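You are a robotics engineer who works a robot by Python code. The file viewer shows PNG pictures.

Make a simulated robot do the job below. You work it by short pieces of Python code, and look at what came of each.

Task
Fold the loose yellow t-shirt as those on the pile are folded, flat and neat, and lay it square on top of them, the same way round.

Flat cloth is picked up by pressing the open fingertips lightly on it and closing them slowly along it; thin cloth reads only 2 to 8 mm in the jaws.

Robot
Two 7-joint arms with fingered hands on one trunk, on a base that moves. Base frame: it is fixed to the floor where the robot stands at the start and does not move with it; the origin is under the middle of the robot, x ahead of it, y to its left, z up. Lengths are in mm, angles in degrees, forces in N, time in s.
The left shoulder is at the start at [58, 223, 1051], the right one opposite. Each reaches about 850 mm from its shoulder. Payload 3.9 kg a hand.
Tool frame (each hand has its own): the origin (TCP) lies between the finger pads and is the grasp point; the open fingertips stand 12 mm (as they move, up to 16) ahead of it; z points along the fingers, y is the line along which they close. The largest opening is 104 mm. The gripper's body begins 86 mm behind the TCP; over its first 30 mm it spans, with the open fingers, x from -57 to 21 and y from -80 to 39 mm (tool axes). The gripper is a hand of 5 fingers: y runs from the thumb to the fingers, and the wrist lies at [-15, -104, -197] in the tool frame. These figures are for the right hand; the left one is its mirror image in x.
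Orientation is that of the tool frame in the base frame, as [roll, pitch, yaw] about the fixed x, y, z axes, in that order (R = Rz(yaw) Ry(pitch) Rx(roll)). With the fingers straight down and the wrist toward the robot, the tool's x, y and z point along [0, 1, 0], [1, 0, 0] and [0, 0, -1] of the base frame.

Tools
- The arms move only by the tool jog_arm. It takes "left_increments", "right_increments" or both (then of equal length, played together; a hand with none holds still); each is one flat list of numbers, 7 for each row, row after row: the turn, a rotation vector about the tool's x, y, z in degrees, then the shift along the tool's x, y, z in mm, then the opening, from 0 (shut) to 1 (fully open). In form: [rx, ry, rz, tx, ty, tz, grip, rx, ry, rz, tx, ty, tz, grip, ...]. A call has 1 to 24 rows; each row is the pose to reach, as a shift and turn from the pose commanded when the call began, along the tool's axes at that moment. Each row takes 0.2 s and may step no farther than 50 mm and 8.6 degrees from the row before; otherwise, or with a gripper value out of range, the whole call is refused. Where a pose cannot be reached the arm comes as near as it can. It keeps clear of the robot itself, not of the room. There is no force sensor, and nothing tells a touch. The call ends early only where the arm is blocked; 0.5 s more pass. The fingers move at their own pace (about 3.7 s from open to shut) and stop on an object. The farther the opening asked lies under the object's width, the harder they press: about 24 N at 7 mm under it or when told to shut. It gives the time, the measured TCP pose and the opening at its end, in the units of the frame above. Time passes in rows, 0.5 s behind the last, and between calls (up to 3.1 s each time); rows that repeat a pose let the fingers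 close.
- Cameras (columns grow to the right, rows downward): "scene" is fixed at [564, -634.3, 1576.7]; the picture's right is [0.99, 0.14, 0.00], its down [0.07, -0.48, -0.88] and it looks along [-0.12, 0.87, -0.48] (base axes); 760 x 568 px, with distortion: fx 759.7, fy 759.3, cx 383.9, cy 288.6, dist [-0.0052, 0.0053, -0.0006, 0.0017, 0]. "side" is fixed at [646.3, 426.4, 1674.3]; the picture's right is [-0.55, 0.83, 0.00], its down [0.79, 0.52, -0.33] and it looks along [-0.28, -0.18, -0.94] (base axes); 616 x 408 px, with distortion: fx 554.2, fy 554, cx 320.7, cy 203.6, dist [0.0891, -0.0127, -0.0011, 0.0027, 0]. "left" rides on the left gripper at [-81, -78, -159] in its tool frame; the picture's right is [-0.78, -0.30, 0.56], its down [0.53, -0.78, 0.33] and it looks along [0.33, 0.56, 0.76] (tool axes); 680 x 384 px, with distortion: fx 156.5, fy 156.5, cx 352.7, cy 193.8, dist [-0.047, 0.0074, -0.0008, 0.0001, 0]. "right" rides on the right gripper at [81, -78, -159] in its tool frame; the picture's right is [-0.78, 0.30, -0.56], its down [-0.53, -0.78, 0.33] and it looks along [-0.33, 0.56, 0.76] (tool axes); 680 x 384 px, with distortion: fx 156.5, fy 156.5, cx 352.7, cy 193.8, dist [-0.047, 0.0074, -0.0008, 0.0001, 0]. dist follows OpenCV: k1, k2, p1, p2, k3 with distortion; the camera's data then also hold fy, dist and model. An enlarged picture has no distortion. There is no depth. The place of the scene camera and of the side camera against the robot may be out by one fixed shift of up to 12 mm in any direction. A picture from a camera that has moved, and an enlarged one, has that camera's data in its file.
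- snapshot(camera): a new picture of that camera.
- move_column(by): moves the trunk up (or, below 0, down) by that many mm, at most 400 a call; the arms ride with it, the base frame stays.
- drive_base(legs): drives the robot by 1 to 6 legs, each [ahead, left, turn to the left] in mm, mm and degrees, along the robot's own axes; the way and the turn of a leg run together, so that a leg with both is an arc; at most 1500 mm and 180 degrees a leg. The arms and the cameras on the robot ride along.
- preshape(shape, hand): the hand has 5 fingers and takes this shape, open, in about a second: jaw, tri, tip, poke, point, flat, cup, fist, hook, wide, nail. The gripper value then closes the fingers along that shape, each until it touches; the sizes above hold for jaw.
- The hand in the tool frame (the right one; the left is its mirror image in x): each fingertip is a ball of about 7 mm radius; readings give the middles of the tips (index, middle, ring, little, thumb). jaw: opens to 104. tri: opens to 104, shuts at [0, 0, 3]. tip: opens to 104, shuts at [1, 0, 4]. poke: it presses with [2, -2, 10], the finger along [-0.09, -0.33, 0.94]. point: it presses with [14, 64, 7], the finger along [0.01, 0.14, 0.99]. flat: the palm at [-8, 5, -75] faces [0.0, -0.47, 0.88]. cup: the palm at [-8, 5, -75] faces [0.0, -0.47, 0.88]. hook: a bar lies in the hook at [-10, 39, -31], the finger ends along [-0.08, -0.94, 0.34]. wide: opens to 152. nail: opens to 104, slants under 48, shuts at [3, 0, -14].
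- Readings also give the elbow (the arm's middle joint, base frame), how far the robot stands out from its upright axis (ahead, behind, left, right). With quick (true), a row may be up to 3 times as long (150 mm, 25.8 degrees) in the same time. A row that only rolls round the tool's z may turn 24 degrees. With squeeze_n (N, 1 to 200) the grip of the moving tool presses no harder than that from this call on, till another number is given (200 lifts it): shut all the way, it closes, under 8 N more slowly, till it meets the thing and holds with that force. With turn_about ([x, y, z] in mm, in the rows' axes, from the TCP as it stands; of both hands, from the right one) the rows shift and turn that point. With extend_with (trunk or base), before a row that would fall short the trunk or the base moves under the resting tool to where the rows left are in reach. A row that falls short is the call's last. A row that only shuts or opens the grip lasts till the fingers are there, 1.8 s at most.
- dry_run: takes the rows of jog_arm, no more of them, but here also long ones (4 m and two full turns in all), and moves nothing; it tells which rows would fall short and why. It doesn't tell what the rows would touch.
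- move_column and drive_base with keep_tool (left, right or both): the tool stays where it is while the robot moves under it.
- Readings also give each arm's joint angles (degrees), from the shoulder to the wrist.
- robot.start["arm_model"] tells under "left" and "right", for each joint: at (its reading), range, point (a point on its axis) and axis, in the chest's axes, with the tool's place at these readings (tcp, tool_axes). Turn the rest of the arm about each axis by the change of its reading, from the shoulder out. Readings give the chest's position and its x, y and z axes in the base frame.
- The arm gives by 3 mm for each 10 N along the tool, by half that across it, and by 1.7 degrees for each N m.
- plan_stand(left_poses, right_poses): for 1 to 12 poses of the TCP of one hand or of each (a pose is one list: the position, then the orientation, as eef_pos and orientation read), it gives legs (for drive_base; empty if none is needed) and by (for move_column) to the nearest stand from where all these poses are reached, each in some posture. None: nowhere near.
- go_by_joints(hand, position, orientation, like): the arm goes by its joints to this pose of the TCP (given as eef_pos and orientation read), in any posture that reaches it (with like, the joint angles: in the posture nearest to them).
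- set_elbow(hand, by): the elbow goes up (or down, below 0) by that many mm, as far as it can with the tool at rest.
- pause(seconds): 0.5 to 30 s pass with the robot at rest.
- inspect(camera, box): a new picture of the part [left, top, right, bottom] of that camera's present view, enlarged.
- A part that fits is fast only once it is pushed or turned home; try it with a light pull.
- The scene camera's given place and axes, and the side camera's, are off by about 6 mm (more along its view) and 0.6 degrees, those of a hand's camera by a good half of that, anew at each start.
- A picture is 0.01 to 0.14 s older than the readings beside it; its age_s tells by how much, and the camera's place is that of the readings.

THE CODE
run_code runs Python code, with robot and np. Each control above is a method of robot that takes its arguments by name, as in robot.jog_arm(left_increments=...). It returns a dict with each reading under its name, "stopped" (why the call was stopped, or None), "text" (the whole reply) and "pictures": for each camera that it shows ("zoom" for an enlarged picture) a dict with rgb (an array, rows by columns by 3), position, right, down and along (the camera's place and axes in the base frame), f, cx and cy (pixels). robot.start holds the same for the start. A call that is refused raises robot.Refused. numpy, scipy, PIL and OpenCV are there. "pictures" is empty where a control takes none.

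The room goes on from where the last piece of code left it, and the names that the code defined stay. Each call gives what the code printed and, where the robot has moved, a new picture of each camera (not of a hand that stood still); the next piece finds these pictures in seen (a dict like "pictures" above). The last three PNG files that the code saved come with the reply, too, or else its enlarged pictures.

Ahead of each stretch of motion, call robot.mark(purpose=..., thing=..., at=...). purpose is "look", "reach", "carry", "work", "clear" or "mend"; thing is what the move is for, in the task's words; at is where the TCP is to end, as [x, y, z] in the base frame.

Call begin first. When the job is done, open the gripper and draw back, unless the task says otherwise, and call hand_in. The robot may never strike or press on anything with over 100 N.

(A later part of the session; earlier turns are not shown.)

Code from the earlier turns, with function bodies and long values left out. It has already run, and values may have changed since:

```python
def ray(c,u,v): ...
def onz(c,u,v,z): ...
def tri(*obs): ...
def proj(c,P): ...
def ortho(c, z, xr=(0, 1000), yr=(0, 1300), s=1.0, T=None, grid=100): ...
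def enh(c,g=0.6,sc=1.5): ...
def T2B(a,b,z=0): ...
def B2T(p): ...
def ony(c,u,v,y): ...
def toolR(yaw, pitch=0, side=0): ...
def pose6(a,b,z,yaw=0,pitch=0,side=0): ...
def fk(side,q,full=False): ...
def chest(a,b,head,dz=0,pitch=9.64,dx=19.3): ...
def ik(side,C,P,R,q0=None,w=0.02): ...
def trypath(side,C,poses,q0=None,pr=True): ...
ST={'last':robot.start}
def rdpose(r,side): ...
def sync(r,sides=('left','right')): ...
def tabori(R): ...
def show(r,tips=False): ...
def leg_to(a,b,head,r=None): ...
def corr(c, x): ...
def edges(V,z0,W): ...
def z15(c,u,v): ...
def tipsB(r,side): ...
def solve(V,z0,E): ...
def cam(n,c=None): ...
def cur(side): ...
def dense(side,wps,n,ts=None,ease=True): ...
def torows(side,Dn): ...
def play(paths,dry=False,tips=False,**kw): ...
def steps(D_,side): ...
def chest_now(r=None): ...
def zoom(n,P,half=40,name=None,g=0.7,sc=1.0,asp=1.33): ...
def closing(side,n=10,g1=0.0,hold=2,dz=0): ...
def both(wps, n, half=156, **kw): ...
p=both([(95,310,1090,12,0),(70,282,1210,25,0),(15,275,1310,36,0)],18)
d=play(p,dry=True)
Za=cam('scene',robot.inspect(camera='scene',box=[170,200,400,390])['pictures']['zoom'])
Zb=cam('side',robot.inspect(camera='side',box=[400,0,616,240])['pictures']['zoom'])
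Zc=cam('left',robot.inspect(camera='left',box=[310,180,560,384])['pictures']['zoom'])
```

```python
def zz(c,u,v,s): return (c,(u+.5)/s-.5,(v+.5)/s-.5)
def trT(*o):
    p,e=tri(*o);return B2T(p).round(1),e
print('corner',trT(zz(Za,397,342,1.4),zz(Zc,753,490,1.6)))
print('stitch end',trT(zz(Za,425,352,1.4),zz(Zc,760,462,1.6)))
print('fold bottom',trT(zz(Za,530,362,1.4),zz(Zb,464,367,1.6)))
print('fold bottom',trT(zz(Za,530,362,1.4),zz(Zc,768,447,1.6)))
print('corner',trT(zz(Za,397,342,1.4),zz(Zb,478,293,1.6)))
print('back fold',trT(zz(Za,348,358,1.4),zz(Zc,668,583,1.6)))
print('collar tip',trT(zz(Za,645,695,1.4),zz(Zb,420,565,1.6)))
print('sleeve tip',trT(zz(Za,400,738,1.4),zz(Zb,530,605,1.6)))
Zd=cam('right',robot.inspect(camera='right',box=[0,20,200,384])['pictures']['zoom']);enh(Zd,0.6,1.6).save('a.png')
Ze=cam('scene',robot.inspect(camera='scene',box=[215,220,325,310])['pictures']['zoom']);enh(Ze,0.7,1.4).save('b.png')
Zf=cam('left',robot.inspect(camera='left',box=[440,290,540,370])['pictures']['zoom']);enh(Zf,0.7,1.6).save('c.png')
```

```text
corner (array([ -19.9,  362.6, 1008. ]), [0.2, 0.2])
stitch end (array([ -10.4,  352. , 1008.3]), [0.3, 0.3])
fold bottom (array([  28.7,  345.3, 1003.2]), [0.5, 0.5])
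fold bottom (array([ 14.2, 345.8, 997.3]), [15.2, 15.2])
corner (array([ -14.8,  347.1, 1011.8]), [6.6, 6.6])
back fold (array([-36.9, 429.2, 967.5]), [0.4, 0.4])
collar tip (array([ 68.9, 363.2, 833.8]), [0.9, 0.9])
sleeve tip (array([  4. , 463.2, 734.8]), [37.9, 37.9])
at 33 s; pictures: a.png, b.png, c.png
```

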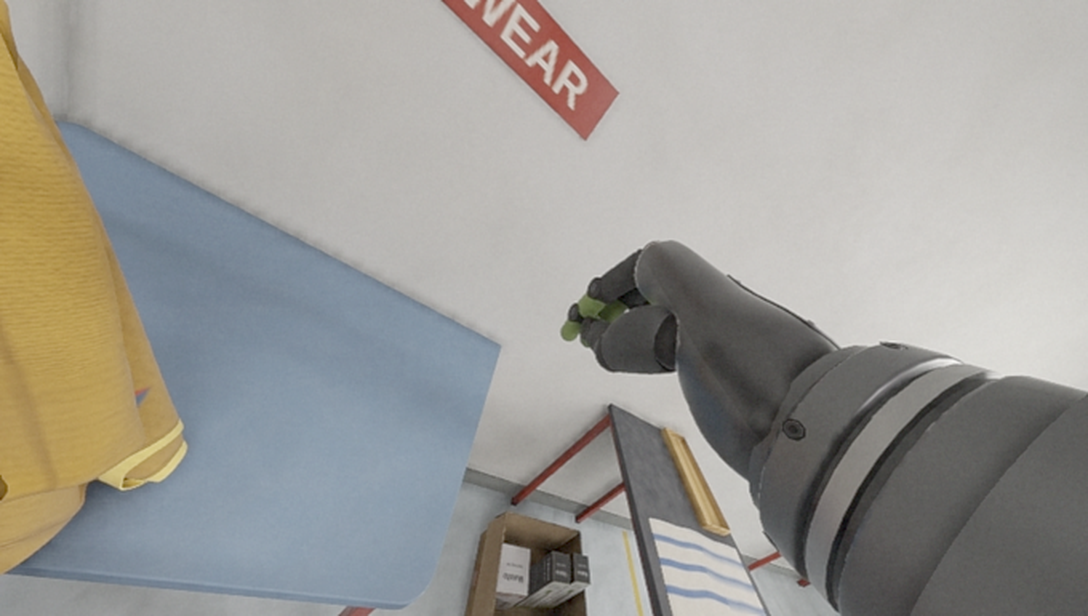

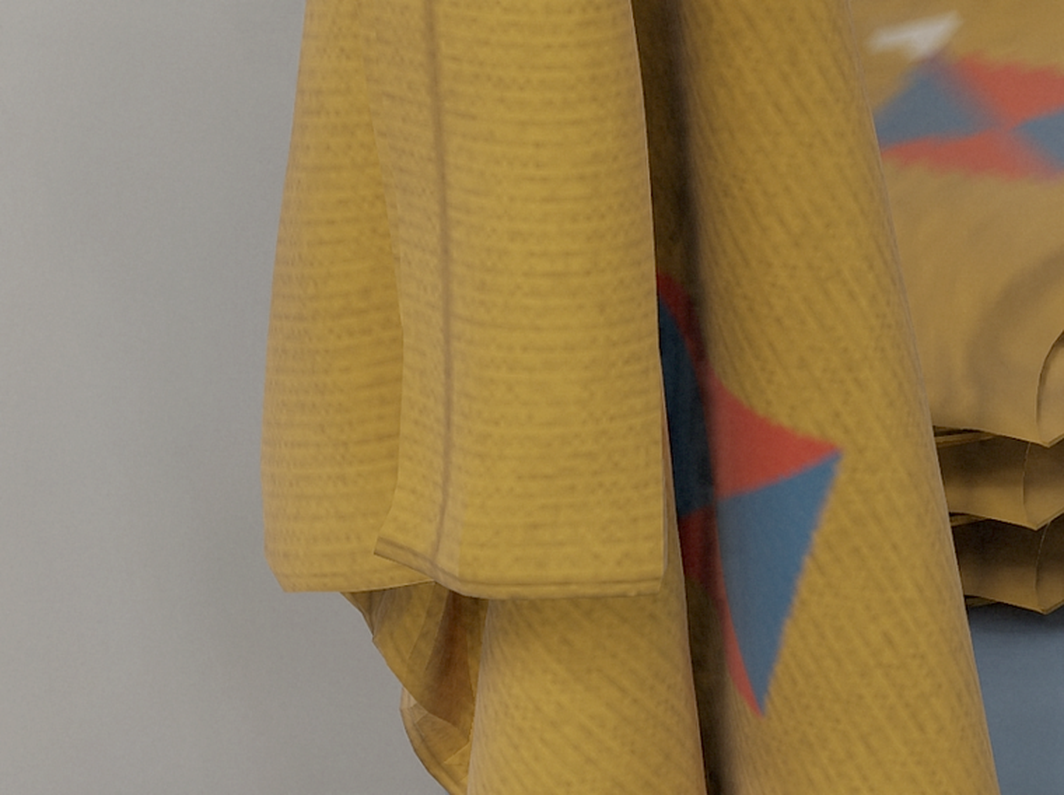

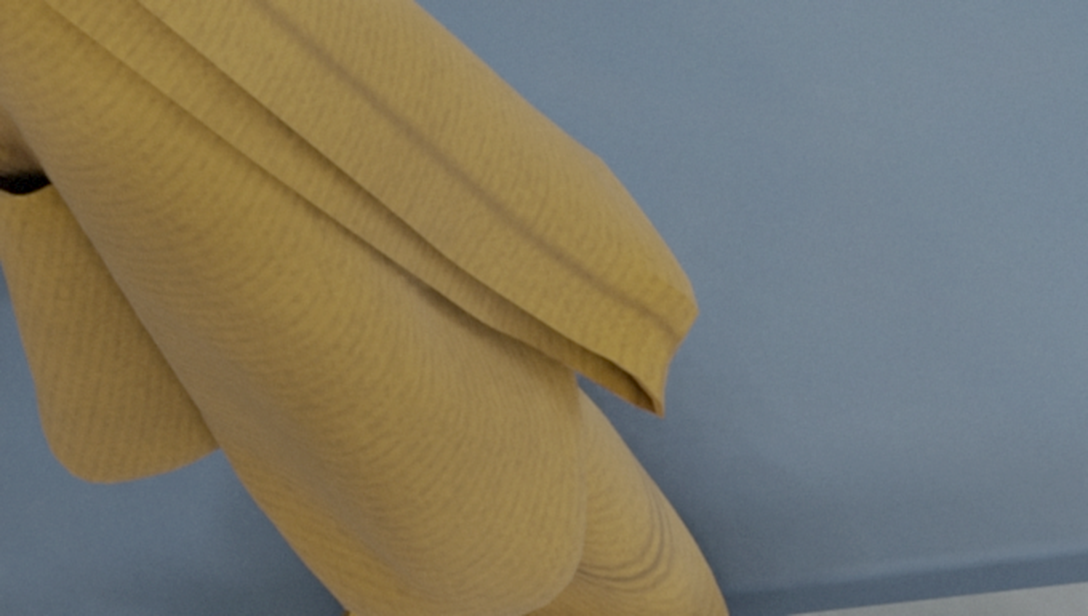

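```python
def curve3(c1,p1,s1,c2,p2,s2):
    p2=np.array(p2,float);t=np.linspace(0,len(p2)-1,200);q=np.stack([np.interp(t,np.arange(len(p2)),p2[:,i]) for i in(0,1)],1)
    for u in p1:
        best=min((tri(zz(c1,*u,s1),zz(c2,*w,s2)) for w in q),key=lambda x:x[1][0]);print(u,B2T(best[0]).round(),best[1])
print('edge');curve3(Ze,[(375,548),(398,480),(402,400),(402,330),(375,130)],1.4,Zf,[(662,412),(615,362),(530,318),(400,215),(140,0)],1.6)
print('stitch');curve3(Ze,[(430,578),(445,500),(445,400),(443,300),(437,150)],1.4,Zf,[(678,338),(645,310),(530,238),(400,125),(270,0)],1.6)
C=chest_now();qR=np.array(ST['last']['right_joint angles'])
for yaw,side in [(-45,45),(-60,45),(-45,30),(-75,40),(-30,45),(0,50)]:
    q=trypath('right',C,[(0,200,1150,yaw/2,10,side/2),(0,355,1030,yaw,0,side)],qR,pr=False);trypath('right',C,[(0,355,1030,yaw,0,side)],q)
    d=robot.dry_run(right_increments=torows('right',dense('right',[(-10,270,1080,yaw*0.8,0,side*0.8,0.5),(0,355,1030,yaw,0,side,0.5)],16)));print('   ',d['text'][:300])
```

```text
edge
(375, 548) [ -20.  362. 1008.] [0.1, 0.1]
(398, 480) [ -15.  365. 1020.] [0.0, 0.0]
(402, 400) [ -13.  371. 1032.] [0.0, 0.0]
(402, 330) [ -12.  375. 1044.] [0.1, 0.1]
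(375, 130) [ -14.  380. 1081.] [0.0, 0.0]
stitch
(430, 578) [ -10.  351. 1007.] [1.1, 1.1]
(445, 500) [  -8.  354. 1020.] [0.0, 0.0]
(445, 400) [  -6.  360. 1037.] [0.0, 0.0]
(443, 300) [  -5.  365. 1054.] [0.0, 0.0]
(437, 150) [  -4.  370. 1081.] [0.0, 0.0]
right (0, 355, 1030, -45, 0, 45) err 0 0 [ 100.    6.  -95.  132. -133.  115.   -1.] elb [ -22.   68. 1199.] wr [-180.  323. 1159.]
    every row is in reach
right fingertips at the last pose, as now bent (base frame): [[244.0, 393.0, 1036.0], [244.0, 380.0, 1022.0], [238.0, 368.0, 1012.0], [232.0, 349.0, 1009.0], [254.0, 377.0, 1035.0]]
right (0, 355, 1030, -60, 0, 45) err 0 0 [ 111.   -4. -101.  124. -115.  115.   18.] elb [ -37.  123. 1257.] wr [-182.  370. 1159.]
    every row is in reach
right fingertips at the last pose, as now bent (base frame): [[246.0, 393.0, 1036.0], [242.0, 380.0, 1022.0], [234.0, 370.0, 1012.0], [222.0, 353.0, 1009.0], [251.0, 375.0, 1035.0]]
right (0, 355, 1030, -45, 0, 30) err 0 0 [ 103.    4.  -90.  124. -118.  114.  -12.] elb [ -24.   77. 1215.] wr [-153.  350. 1193.]
    every row is in reach
right fingertips at the last pose, as now bent (base frame): [[245.0, 394.0, 1034.0], [243.0, 378.0, 1024.0], [237.0, 364.0, 1017.0], [230.0, 345.0, 1020.0], [254.0, 378.0, 1036.0]]
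right (0, 355, 1030, -75, 0, 40) err 0 0 [ 116.  -10. -101.  112.  -99.  115.   25.] elb [ -51.  158. 1278.] wr [-161.  420. 1171.]
    every row is in reach
right fingertips at the last pose, as now bent (base frame): [[248.0, 392.0, 1035.0], [239.0, 380.0, 1022.0], [228.0, 372.0, 1013.0], [213.0, 359.0, 1012.0], [248.0, 373.0, 1035.0]]
right (0, 355, 1030, -30, 0, 45) err 0 0 [  91.   16.  -89.  137. -145.  106.  -22.] elb [ -27.    8. 1150.] wr [-166.  277. 1159.]
    right hand would fall short: row 11, 12 (row 11: joint 4 at its end (1 is at the shoulder); short by 9.0 mm and 1.0 degrees; another posture of the arm reaches the last pose; with extend_with the robot looks for a place from which the rows are in reach)
right fingertips at the last pose, as now bent
right (0, 355, 1030, 0, 0, 50) err 0 0 [  77.   38.  -78.  137. -145.   65.  -58.] elb [ -84. -103. 1090.] wr [-104.  194. 1145.]
    every row is in reach
right fingertips at the last pose, as now bent (base frame): [[240.0, 392.0, 1036.0], [248.0, 383.0, 1021.0], [252.0, 372.0, 1010.0], [261.0, 355.0, 1006.0], [257.0, 388.0, 1035.0]]
at 33 s; pictures: scene, side
```

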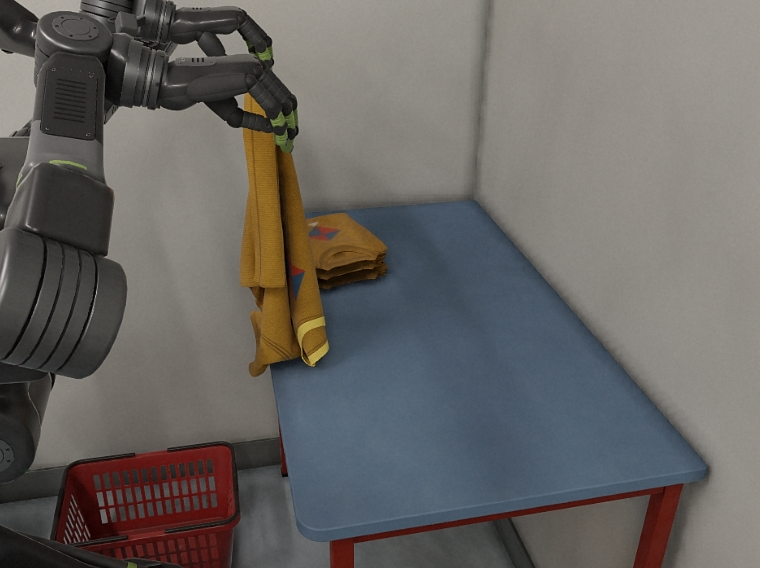

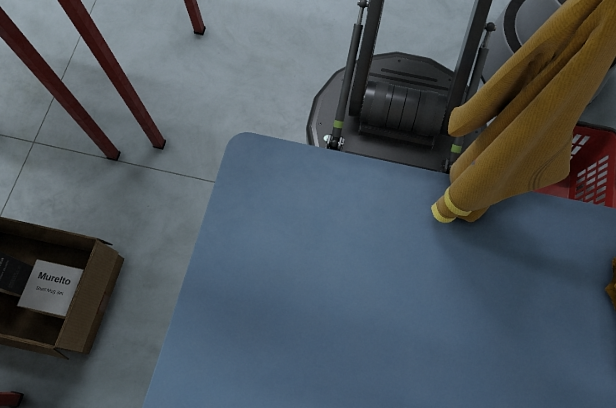

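```python
def tcp_from_thumb(tip,yaw,pitch,side,g):
    R=toolR(yaw,pitch,side);return list(B2T(T2B(*tip)-R@np.array([0,-(g*104/2+7.5),3])))+[yaw,pitch,side,g]
pre=tcp_from_thumb((-38,384,1045),-60,0,45,0.5);ins=tcp_from_thumb((2,386,1028),-60,0,45,0.5);print(np.round(pre),np.round(ins))
wp=[(25,170,1200,-20,20,15,0.5),(0,265,1090,-48,4,36,0.5),pre]
p=dense('right',wp,18);print(steps(p,'right'))
d=play({'right':np.vstack([p,[ins]])},dry=True)
if 'every row is in reach' in d['text']:
    robot.mark(purpose='mend',thing='slipped hem corner of the t-shirt',at=[float(v) for v in T2B(*ins[:3])])
    r=play({'right':p},tips=True)
    zoom('scene',T2B(0,360,1030),50,'a.png');zoom('left',T2B(0,370,1030),45,'b.png');zoom('right',T2B(0,370,1030),70,'c.png');
```

```text
[ -23.  354. 1047.  -60.    0.   45.    0.] [  17.  356. 1030.  -60.    0.   45.    0.]
(np.float64(26.7), np.float64(6.7))
every row is in reach
right fingertips at the last pose, as now bent (base frame): [[261.0, 399.0, 1036.0], [257.0, 386.0, 1022.0], [249.0, 377.0, 1012.0], [238.0, 360.0, 1009.0], [266.0, 382.0, 1035.0]]
t 37.7 stopped None base [-371.  305.] 0.1 chest [-385.  308. 1160.] pitch 2.9
  left [  15.4  432.7 1309.6] [ 0.  36.  -0.2] w 4.2 dev [-0.2  1.7 -0.4] q [ 132.   42.  -70.  129.   68. -102.   80.] elb [-152.  736. 1325.]
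    tips [[-7.9, 12.1, 3.4], [11.6, 7.8, 3.2], [27.7, 4.4, 0.0], [42.0, 6.3, -12.5], [-1.9, -1.3, 0.7]]
  right [ -23.4  353.8 1048.3] [-60.   -0.1  44.8] w 51.0 dev [-0.2 -0.2  1.2] q [ 121.   -6. -100.  127. -105.  109.   24.] elb [ -60.  137. 1310.]
    tips [[5.8, 32.9, 3.6], [-11.1, 32.8, 4.4], [-28.0, 32.6, 0.7], [-43.2, 36.1, -12.0], [0.2, -33.6, 2.3]]
at 38 s; pictures: scene, right, side, a.png, b.png, c.png
```

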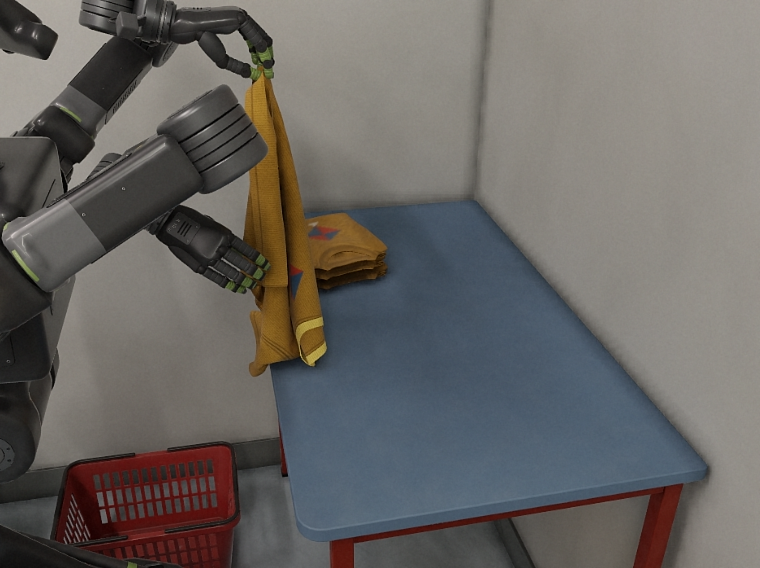

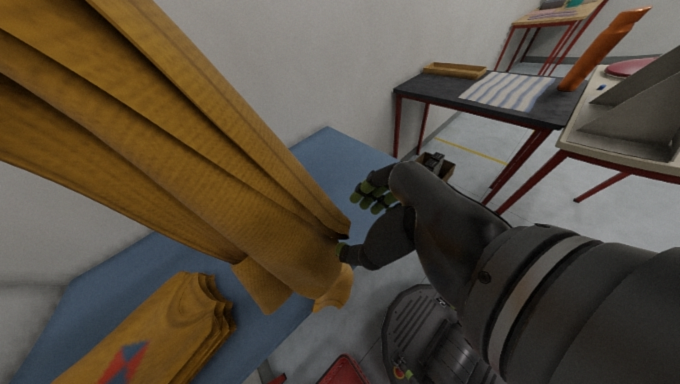

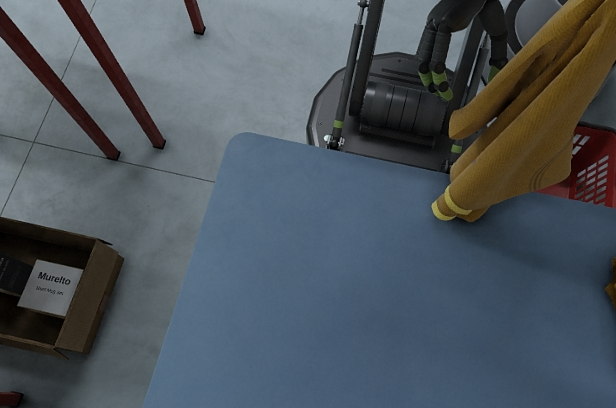

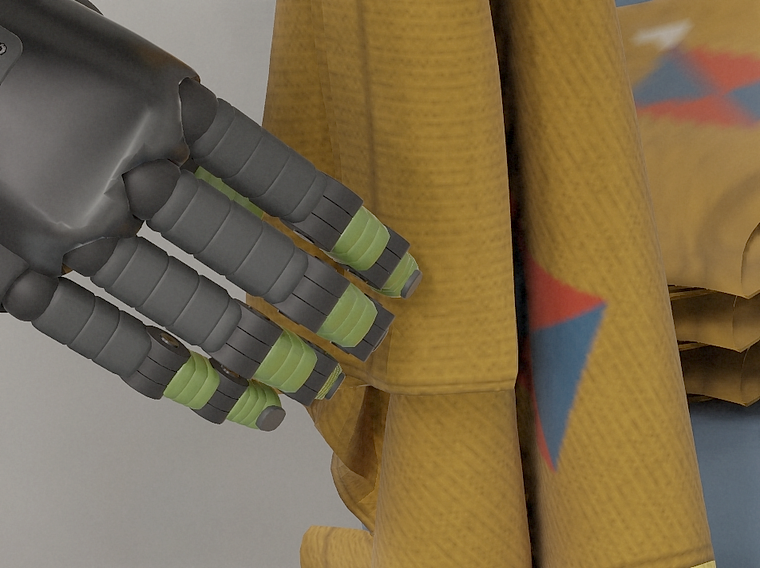

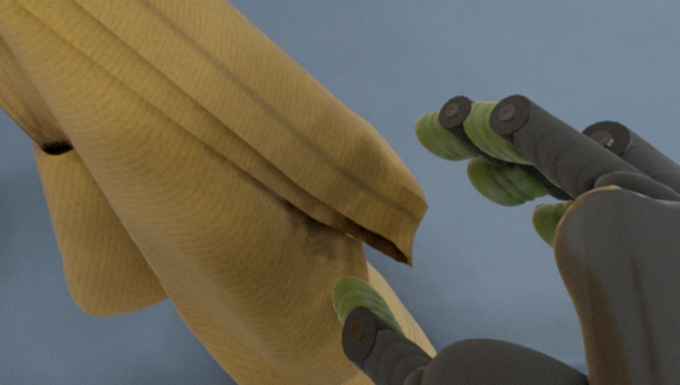

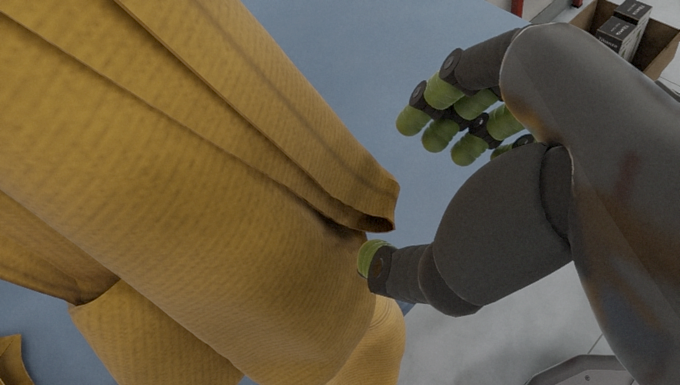

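```python
ZL=zoom('left',T2B(0,370,1030),35,'a.png',0.6,1.5);ZR=zoom('right',T2B(0,370,1030),45,'b.png',0.6,1.5);ZD=zoom('side',T2B(0,380,1040),60,'c.png',0.6,1.5)
```

```text
at 38 s; pictures: a.png, b.png, c.png
```

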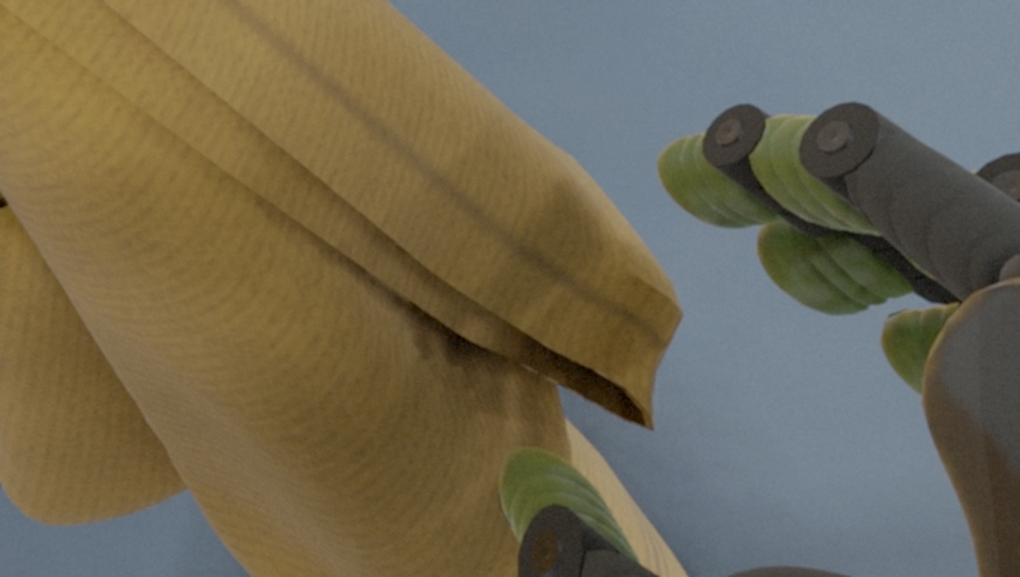

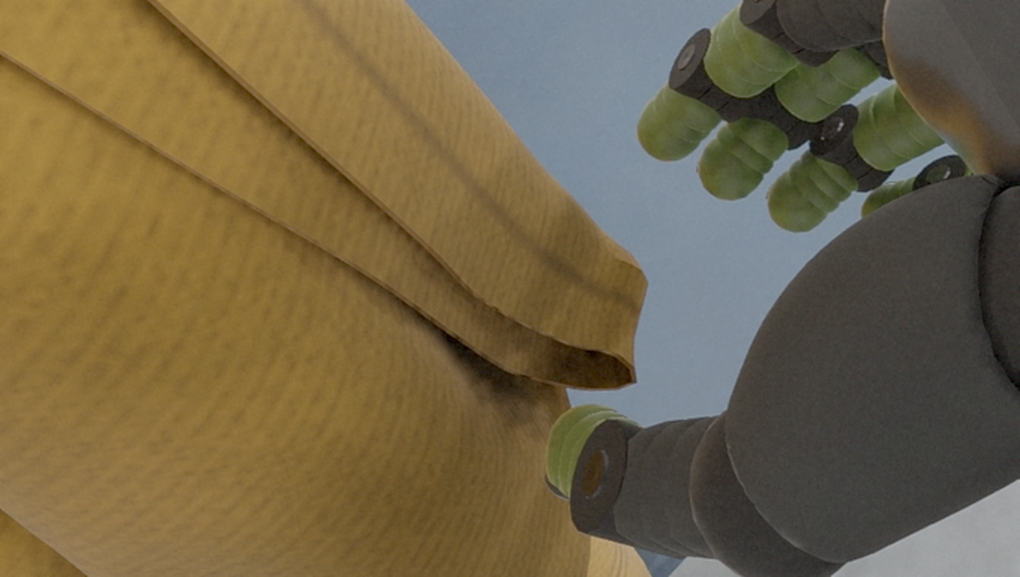

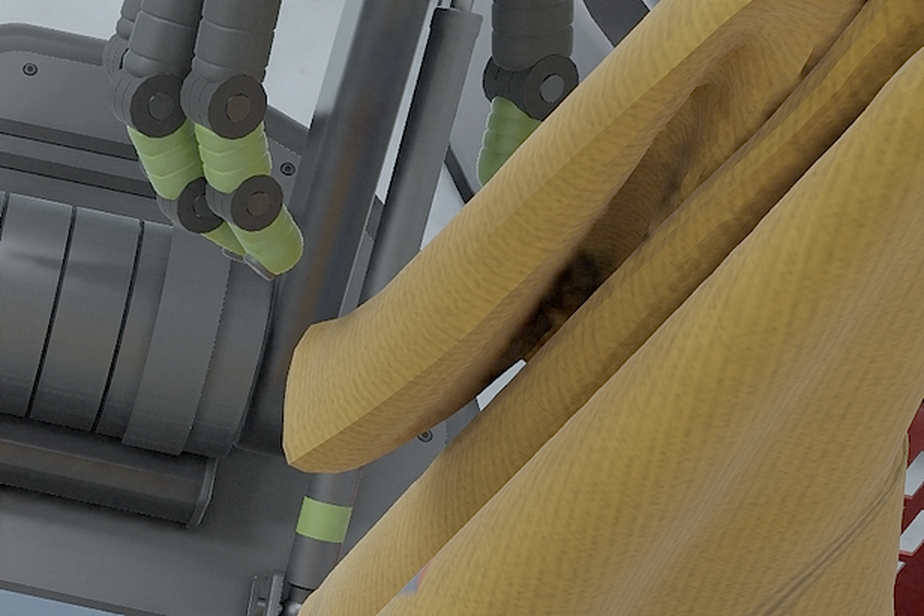

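```python
print('corner',trT(zz(ZL,652,428,1.5),zz(ZR,634,381,1.5)))
print('back');curve3(ZR,[(580,389),(520,374),(440,322),(320,245),(150,148)],1.5,ZL,[(652,428),(560,384),(470,342),(400,297),(240,185),(0,12)],1.5)
print('front');curve3(ZR,[(600,352),(545,335),(485,303),(380,207),(250,95)],1.5,ZL,[(652,428),(610,378),(520,332),(400,248),(250,125),(100,0)],1.5)
print('lobe edge');curve3(ZR,[(568,395),(588,530)],1.5,ZL,[(550,370),(565,420),(572,470),(570,560)],1.5)
print(B2T(ZL['position']),B2T(ZR['position']))
```

```text
corner (array([-13.9, 361.4, 991. ]), [2.8, 2.8])
back
(580, 389) [ -1. 369. 974.] [0.1, 0.1]
(520, 374) [  -2.  380. 1005.] [0.0, 0.0]
(440, 322) [  -9.  387. 1055.] [0.1, 0.1]
(320, 245) [ -10.  395. 1095.] [0.1, 0.1]
(150, 148) [  -8.  402. 1126.] [0.1, 0.1]
front
(600, 352) [ -11.  363. 1004.] [0.0, 0.0]
(545, 335) [  -5.  371. 1016.] [0.0, 0.0]
(485, 303) [  -4.  378. 1042.] [0.1, 0.1]
(380, 207) [  -8.  384. 1091.] [0.1, 0.1]
(250, 95) [  -9.  389. 1125.] [0.1, 0.1]
lobe edge
(568, 395) [ -25.  377. 1028.] [0.0, 0.0]
(588, 530) [-25. 391. 972.] [3.1, 3.1]
[-142.78390066  350.27165149 1394.31729669] [-110.03679114  393.24156001 1214.15869747]
at 38 s; pictures: none, as the robot has not moved
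```

```python
ins=tcp_from_thumb((-6,385,1022),-60,0,45,0.5)
r=play({'right':dense('right',[tcp_from_thumb((-24,385,1028),-60,0,45,0.5),ins],5)})
ZL=zoom('left',T2B(0,370,1030),40,'a.png',0.6,1.3);ZR=zoom('right',T2B(0,370,1030),50,'b.png',0.6,1.3);ZD=zoom('side',T2B(0,380,1040),60,'c.png',0.6,1.3)
```

```text
t 39.5 stopped None base [-371.  305.] 0.1 chest [-385.  308. 1160.] pitch 2.9
  left [  15.5  432.8 1309.6] [ 0.  35.9 -0.2] w 4.2 dev [-0.1  1.8 -0.4] q [ 132.   42.  -70.  129.   68. -102.   80.] elb [-152.  736. 1324.]
  right [   9.   354.6 1025.1] [-60.   -0.1  44.8] w 51.2 dev [ 0.1 -0.3  1. ] q [ 112.   -3. -102.  124. -116.  113.   18.] elb [ -36.  119. 1258.]
at 40 s; pictures: scene, right, side, a.png, b.png, c.png
```

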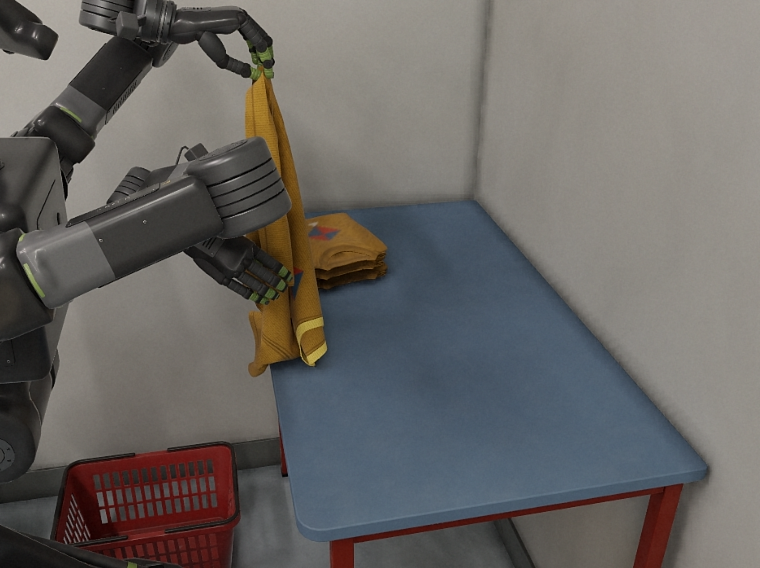

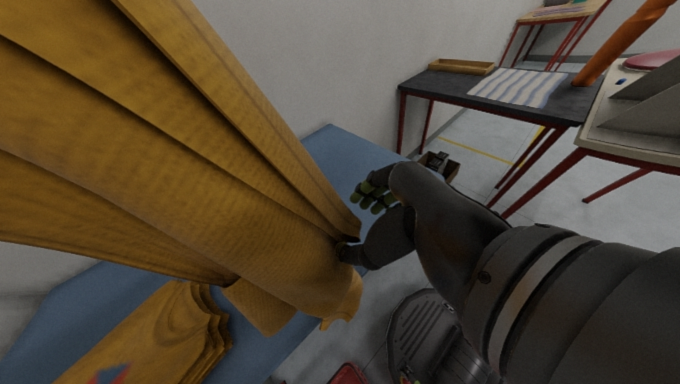

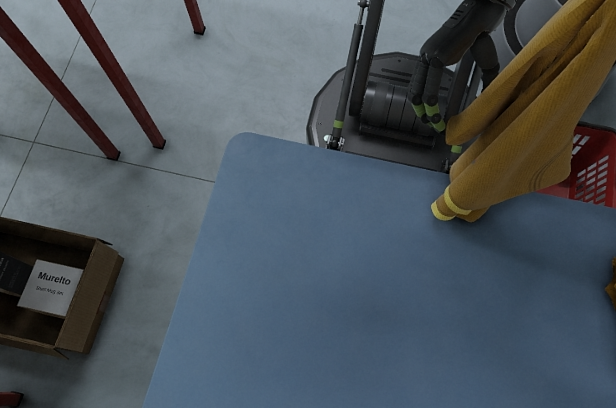

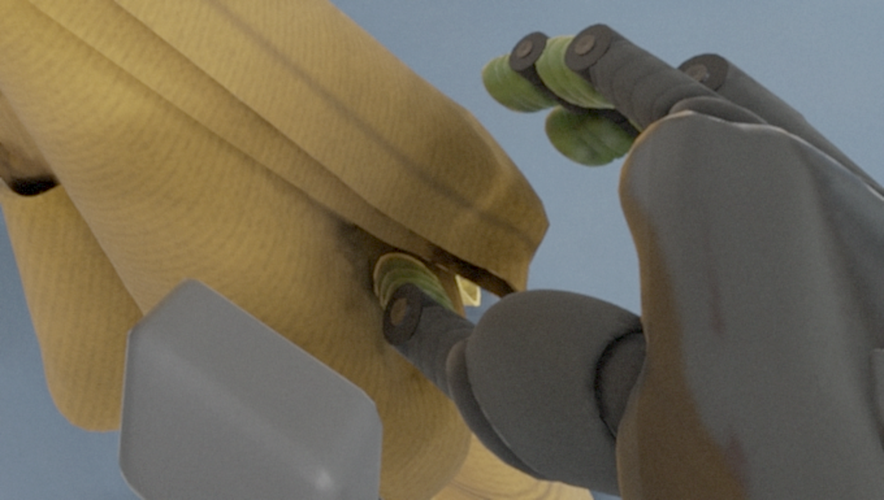

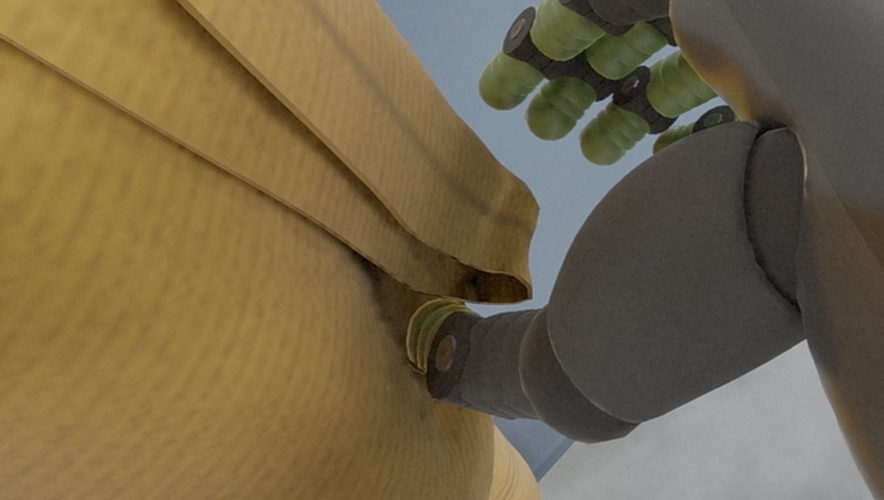

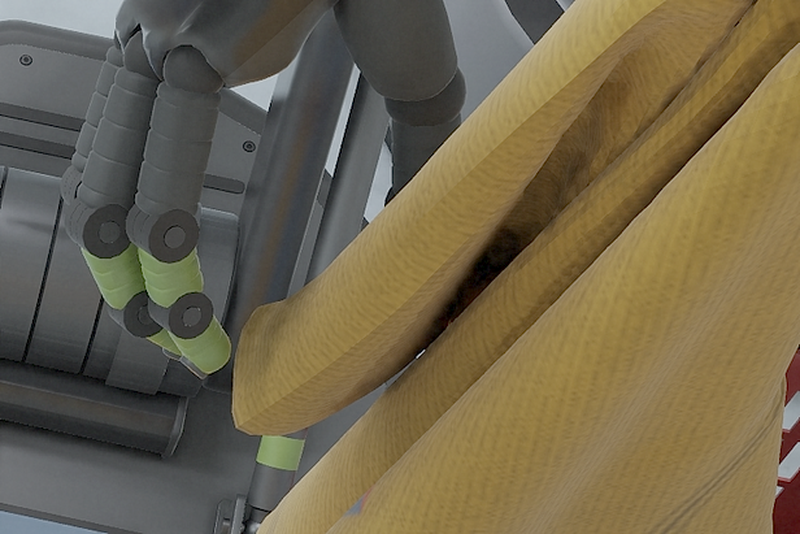

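```python
r=play({'right':dense('right',[tcp_from_thumb((4,380,1023),-60,0,45,0.40),tcp_from_thumb((13,370,1025),-60,0,45,0.25)],5)},tips=True)
ZL=zoom('left',T2B(10,360,1030),40,'a.png',0.6,1.3);ZR=zoom('right',T2B(10,360,1030),50,'b.png',0.6,1.3);ZD=zoom('side',T2B(10,370,1040),60,'c.png',0.6,1.3)
```

```text
t 41.1 stopped None base [-371.  305.] 0.1 chest [-385.  308. 1160.] pitch 2.9
  left [  15.7  432.6 1309.4] [ 0.  35.9 -0.2] w 4.2 dev [ 0.1  1.7 -0.6] q [ 132.   42.  -70.  129.   68. -102.   80.] elb [-152.  736. 1325.]
    tips [[-7.9, 12.1, 3.4], [11.6, 7.8, 3.2], [27.7, 4.4, 0.0], [42.0, 6.3, -12.5], [-1.9, -1.3, 0.7]]
  right [  21.7  350.7 1027.6] [-60.   -0.1  44.8] w 24.6 dev [ 0.4 -0.3  0.5] q [ 113.   -1. -103.  123. -116.  110.   16.] elb [ -38.  110. 1268.]
    tips [[5.9, 10.3, 0.8], [-10.4, 17.2, 2.4], [-28.1, 17.2, 1.4], [-42.5, 19.0, -11.8], [1.7, -4.7, -2.0]]
at 42 s; pictures: scene, right, side, a.png, b.png, c.png
```

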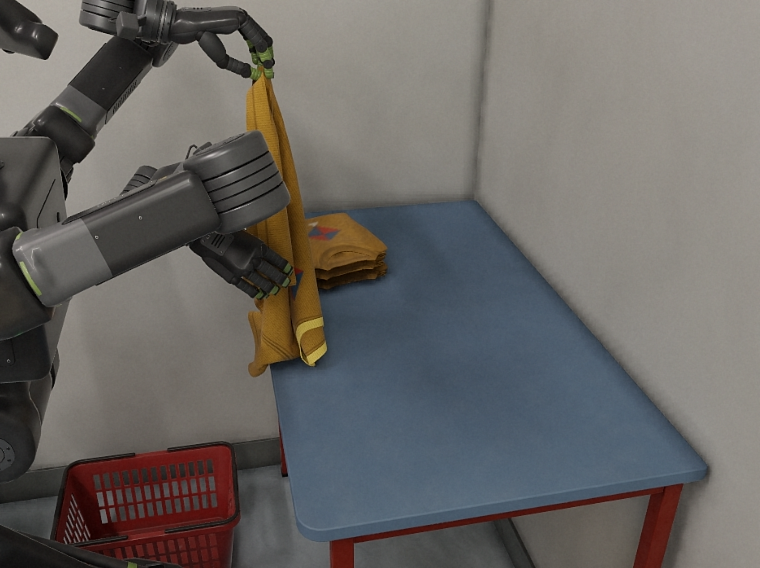

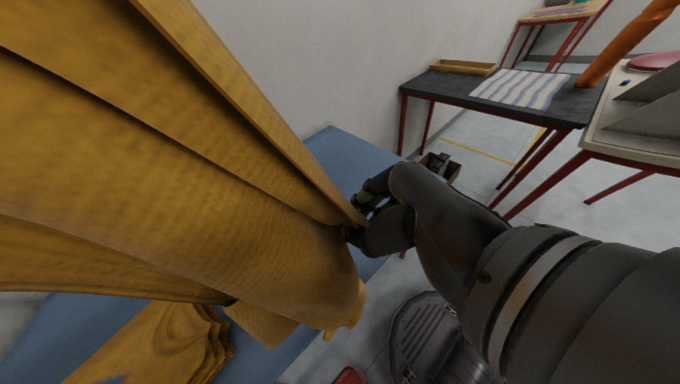

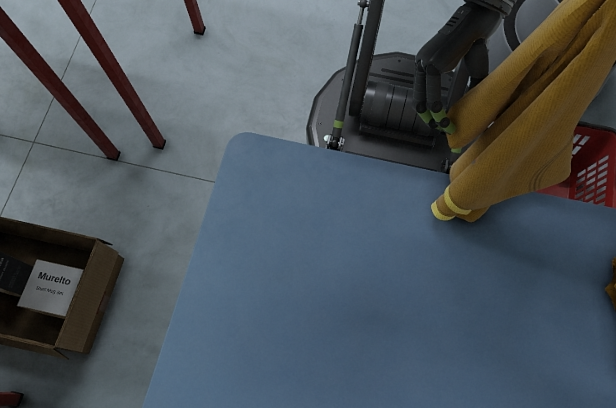

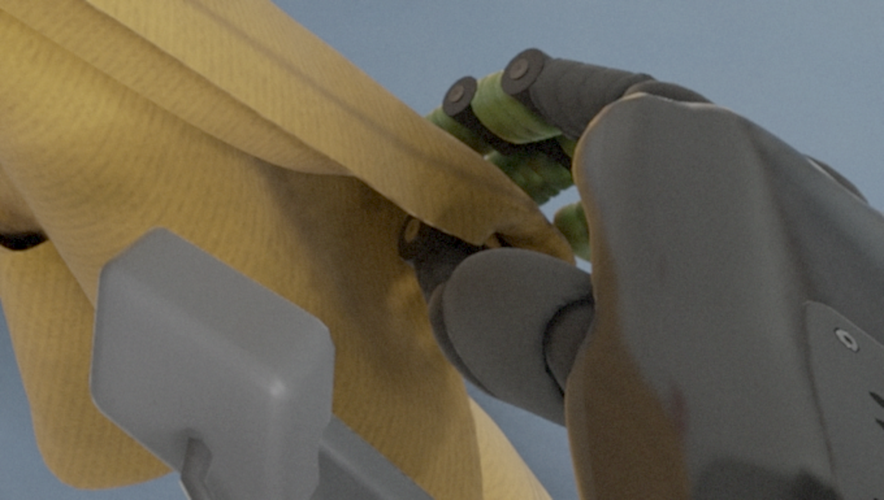

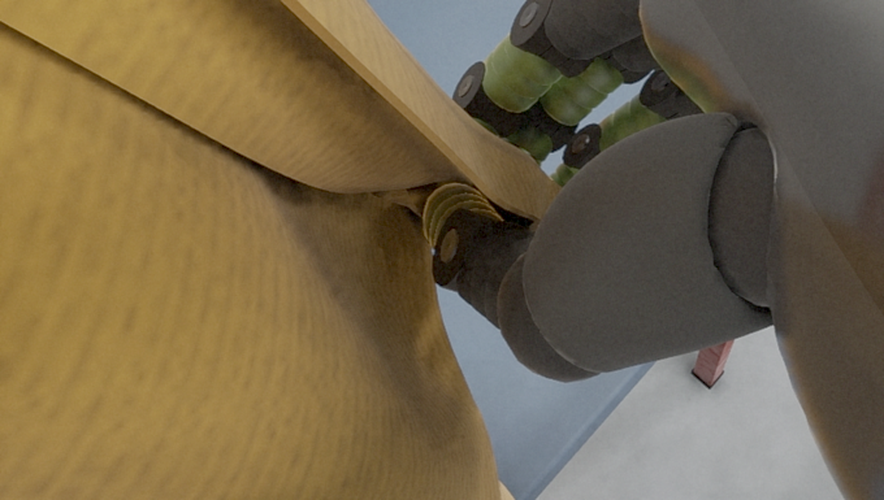

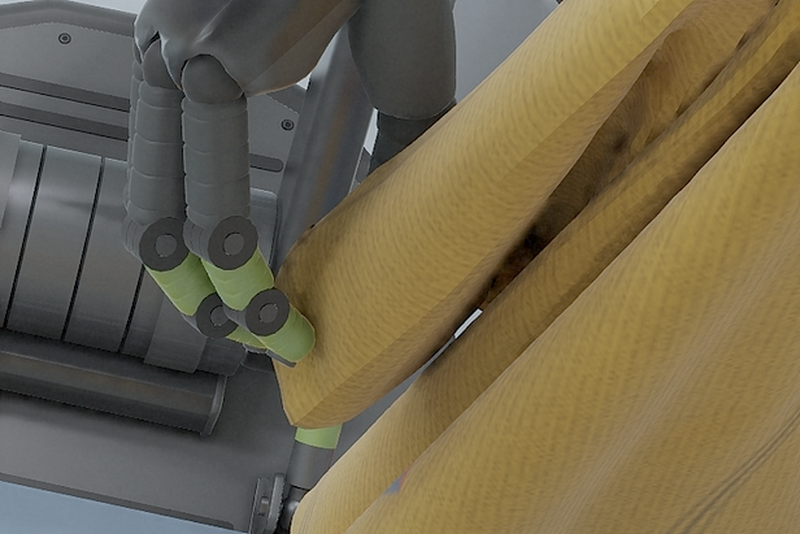

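```python
r=play({'right':closing('right',n=3,hold=3)},tips=True,squeeze_n=12)
ZL=zoom('left',T2B(10,360,1030),40,'a.png',0.6,1.3);ZR=zoom('right',T2B(10,360,1030),50,'b.png',0.6,1.3);ZD=zoom('scene',T2B(15,350,1030),40,'c.png',0.6,1.3)
```

```text
t 44.0 stopped None base [-371.  305.] 0.1 chest [-385.  308. 1160.] pitch 2.9
  left [  15.7  432.6 1309.5] [ 0.  35.9 -0.2] w 4.2 dev [ 0.1  1.7 -0.5] q [ 132.   42.  -70.  129.   68. -102.   80.] elb [-152.  736. 1325.]
    tips [[-7.9, 12.1, 3.4], [11.6, 7.8, 3.2], [27.7, 4.4, 0.0], [42.0, 6.3, -12.5], [-1.9, -1.3, 0.7]]
  right [  21.7  350.7 1027.6] [-60.   -0.1  44.8] w 7.0 dev [ 0.4 -0.3  0.5] q [ 113.   -1. -103.  123. -116.  110.   16.] elb [ -38.  110. 1268.]
    tips [[6.2, 9.9, 3.2], [-10.8, 10.0, 3.0], [-28.2, 5.8, 1.0], [-42.6, 7.9, -11.9], [0.1, -5.1, 1.3]]
at 45 s; pictures: scene, right, side, a.png, b.png, c.png
```

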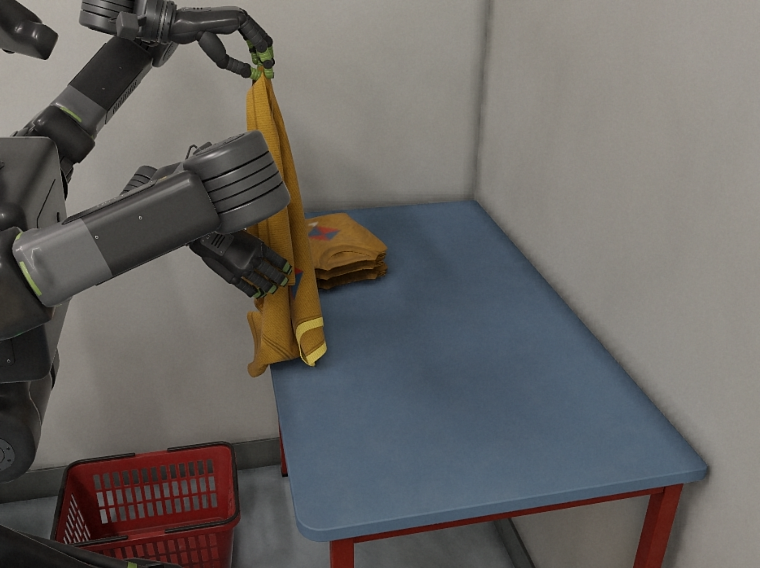

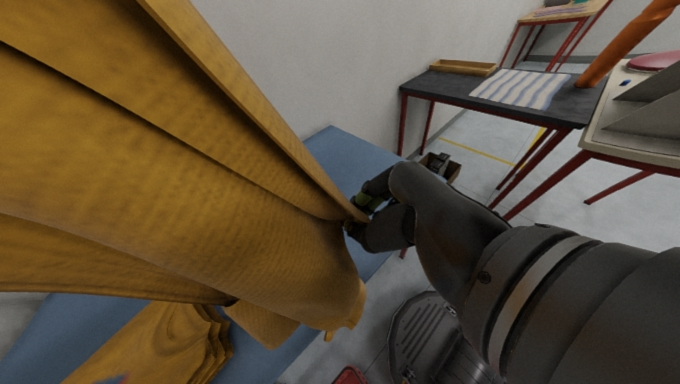

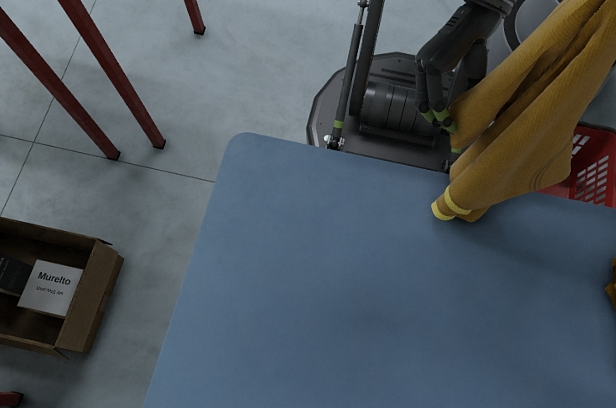

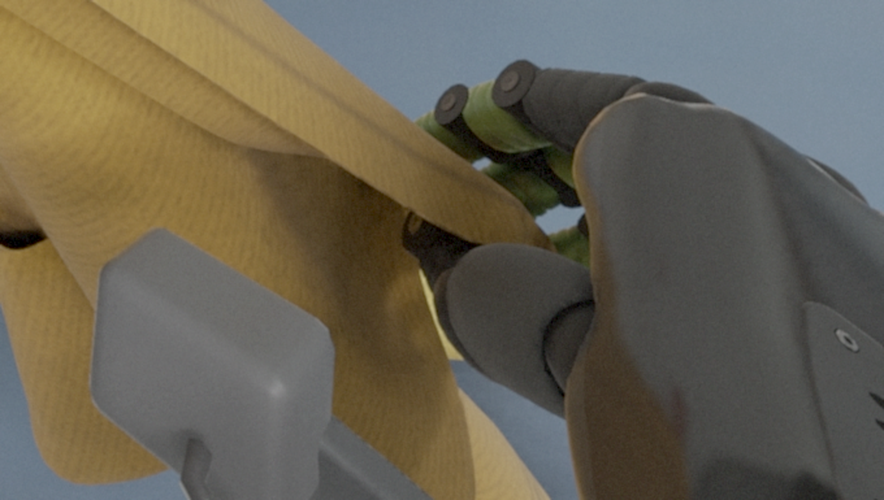

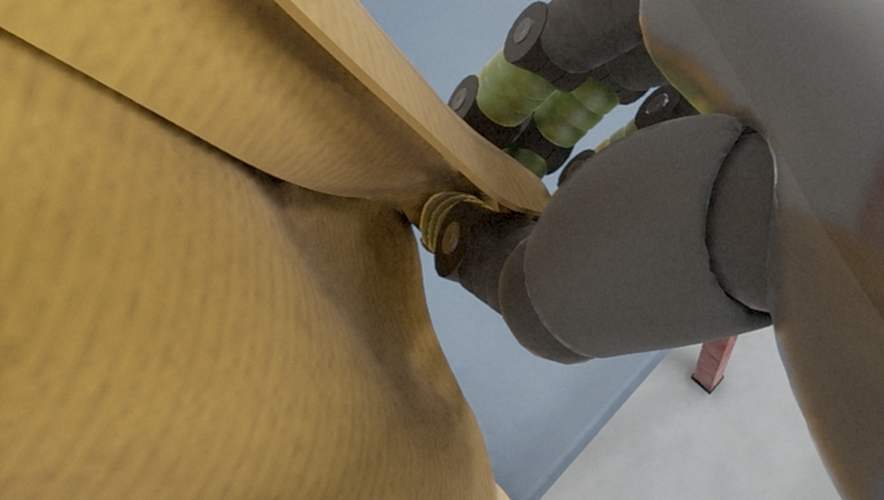

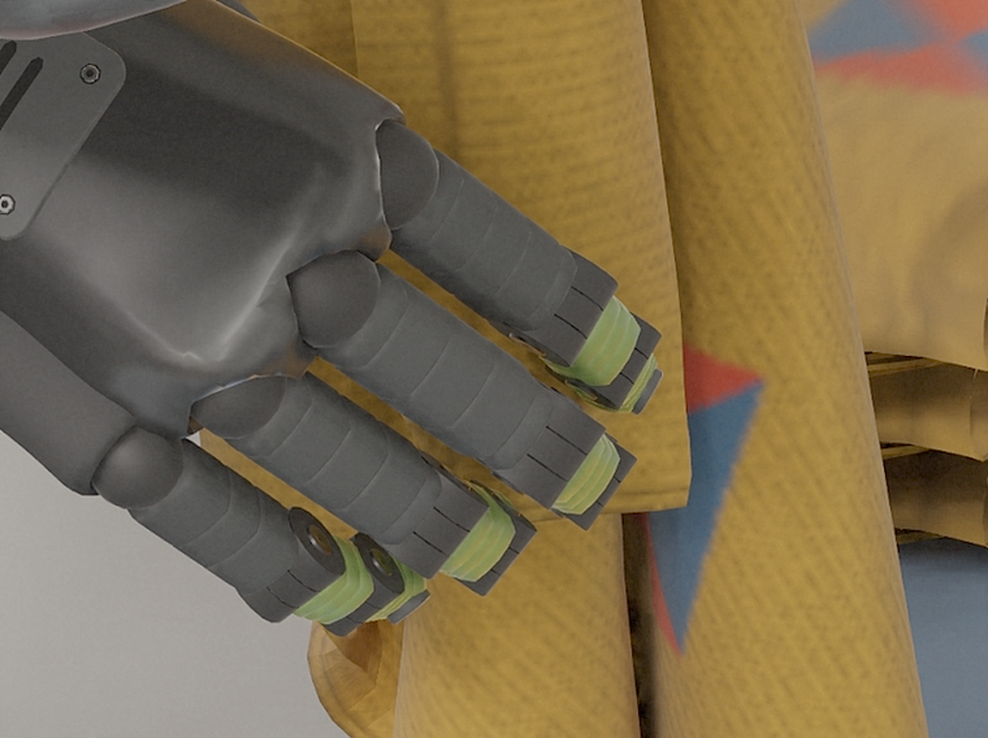

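```python
wp=[]
for t in (0.25,0.5,0.75,1.0):
    an=np.radians(16+74*t);rad=291
    wp.append((21-6*t+25*np.sin(np.pi*t),432-rad*np.sin(an),1310-rad*np.cos(an),-60*(1-t)**1.3,36*t,45-57*t,0))
p=dense('right',wp,22);print(steps(p,'right'))
d=play({'right':p},dry=True)
if 'every row is in reach' in d['text']:
    robot.mark(purpose='mend',thing='t-shirt: spread it between the hands again',at=[float(v) for v in T2B(*wp[-1][:3])])
    r=play({'right':p},tips=True)
```

```text
(np.float64(21.9), np.float64(4.8))
every row is in reach
right fingertips at the last pose, as now bent (base frame): [[340.0, 200.0, 1313.0], [343.0, 184.0, 1316.0], [343.0, 166.0, 1318.0], [339.0, 152.0, 1331.0], [328.0, 190.0, 1307.0]]
t 49.9 stopped None base [-371.  305.] 0.1 chest [-386.  307. 1160.] pitch 2.9
  left [  14.7  431.1 1310. ] [ 0.  36.  -0.2] w 4.2 dev [-0.3  0.   0. ] q [ 132.   42.  -70.  129.   68. -102.   80.] elb [-152.  736. 1325.]
    tips [[-7.9, 12.1, 3.4], [11.6, 7.8, 3.2], [27.7, 4.4, 0.0], [42.0, 6.3, -12.5], [-1.9, -1.3, 0.7]]
  right [  14.4  140.5 1310.8] [ -0.3  35.9 -11.6] w 7.0 dev [-0.4 -0.7  0.8] q [ 155.   44.  -95.  129. -106.   94. -102.] elb [-228. -132. 1376.]
    tips [[6.2, 9.9, 3.2], [-10.8, 10.0, 3.0], [-26.6, 4.8, 0.8], [-43.1, 7.6, -12.2], [0.1, -5.1, 1.3]]
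at 50 s; pictures: scene, right, side
```

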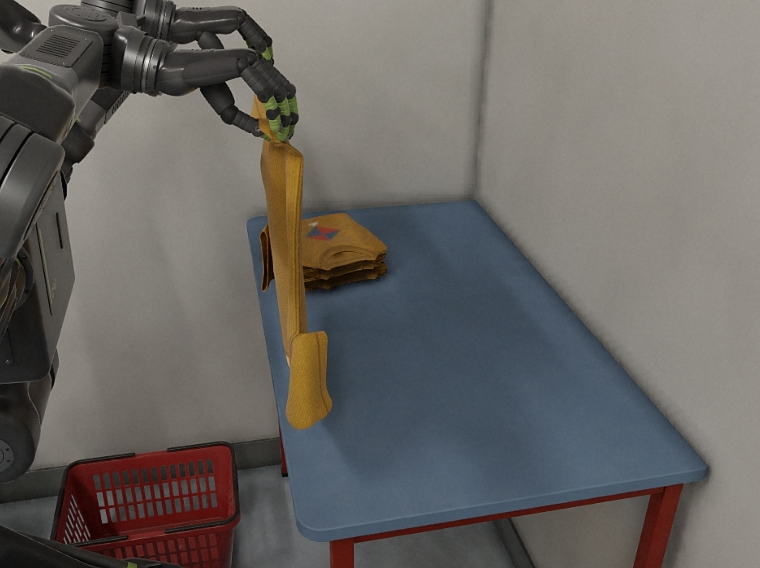

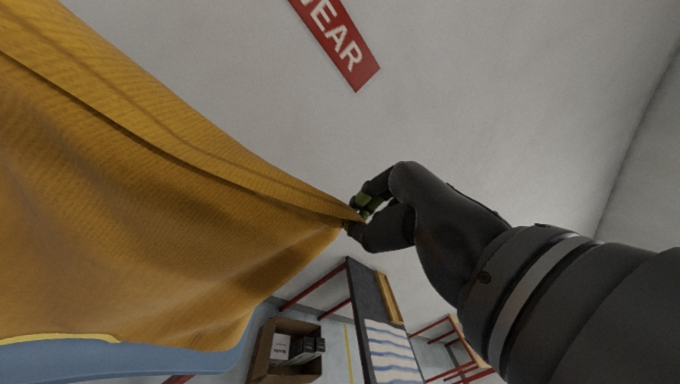

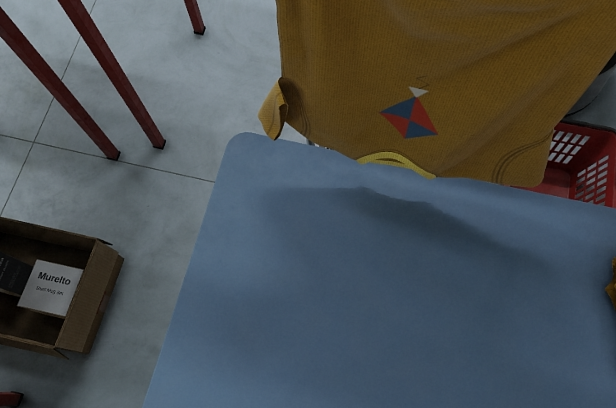

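```python
ZA=zoom('scene',T2B(20,200,900),110,'a.png',0.7,1.3);ZB=zoom('side',T2B(20,280,880),130,'b.png',0.6,1.5)
c=robot.snapshot(camera='left')['pictures']['left'];enh(c,0.7,1.6).save('c.png')
```

```text
at 54 s; pictures: a.png, b.png, c.png
```

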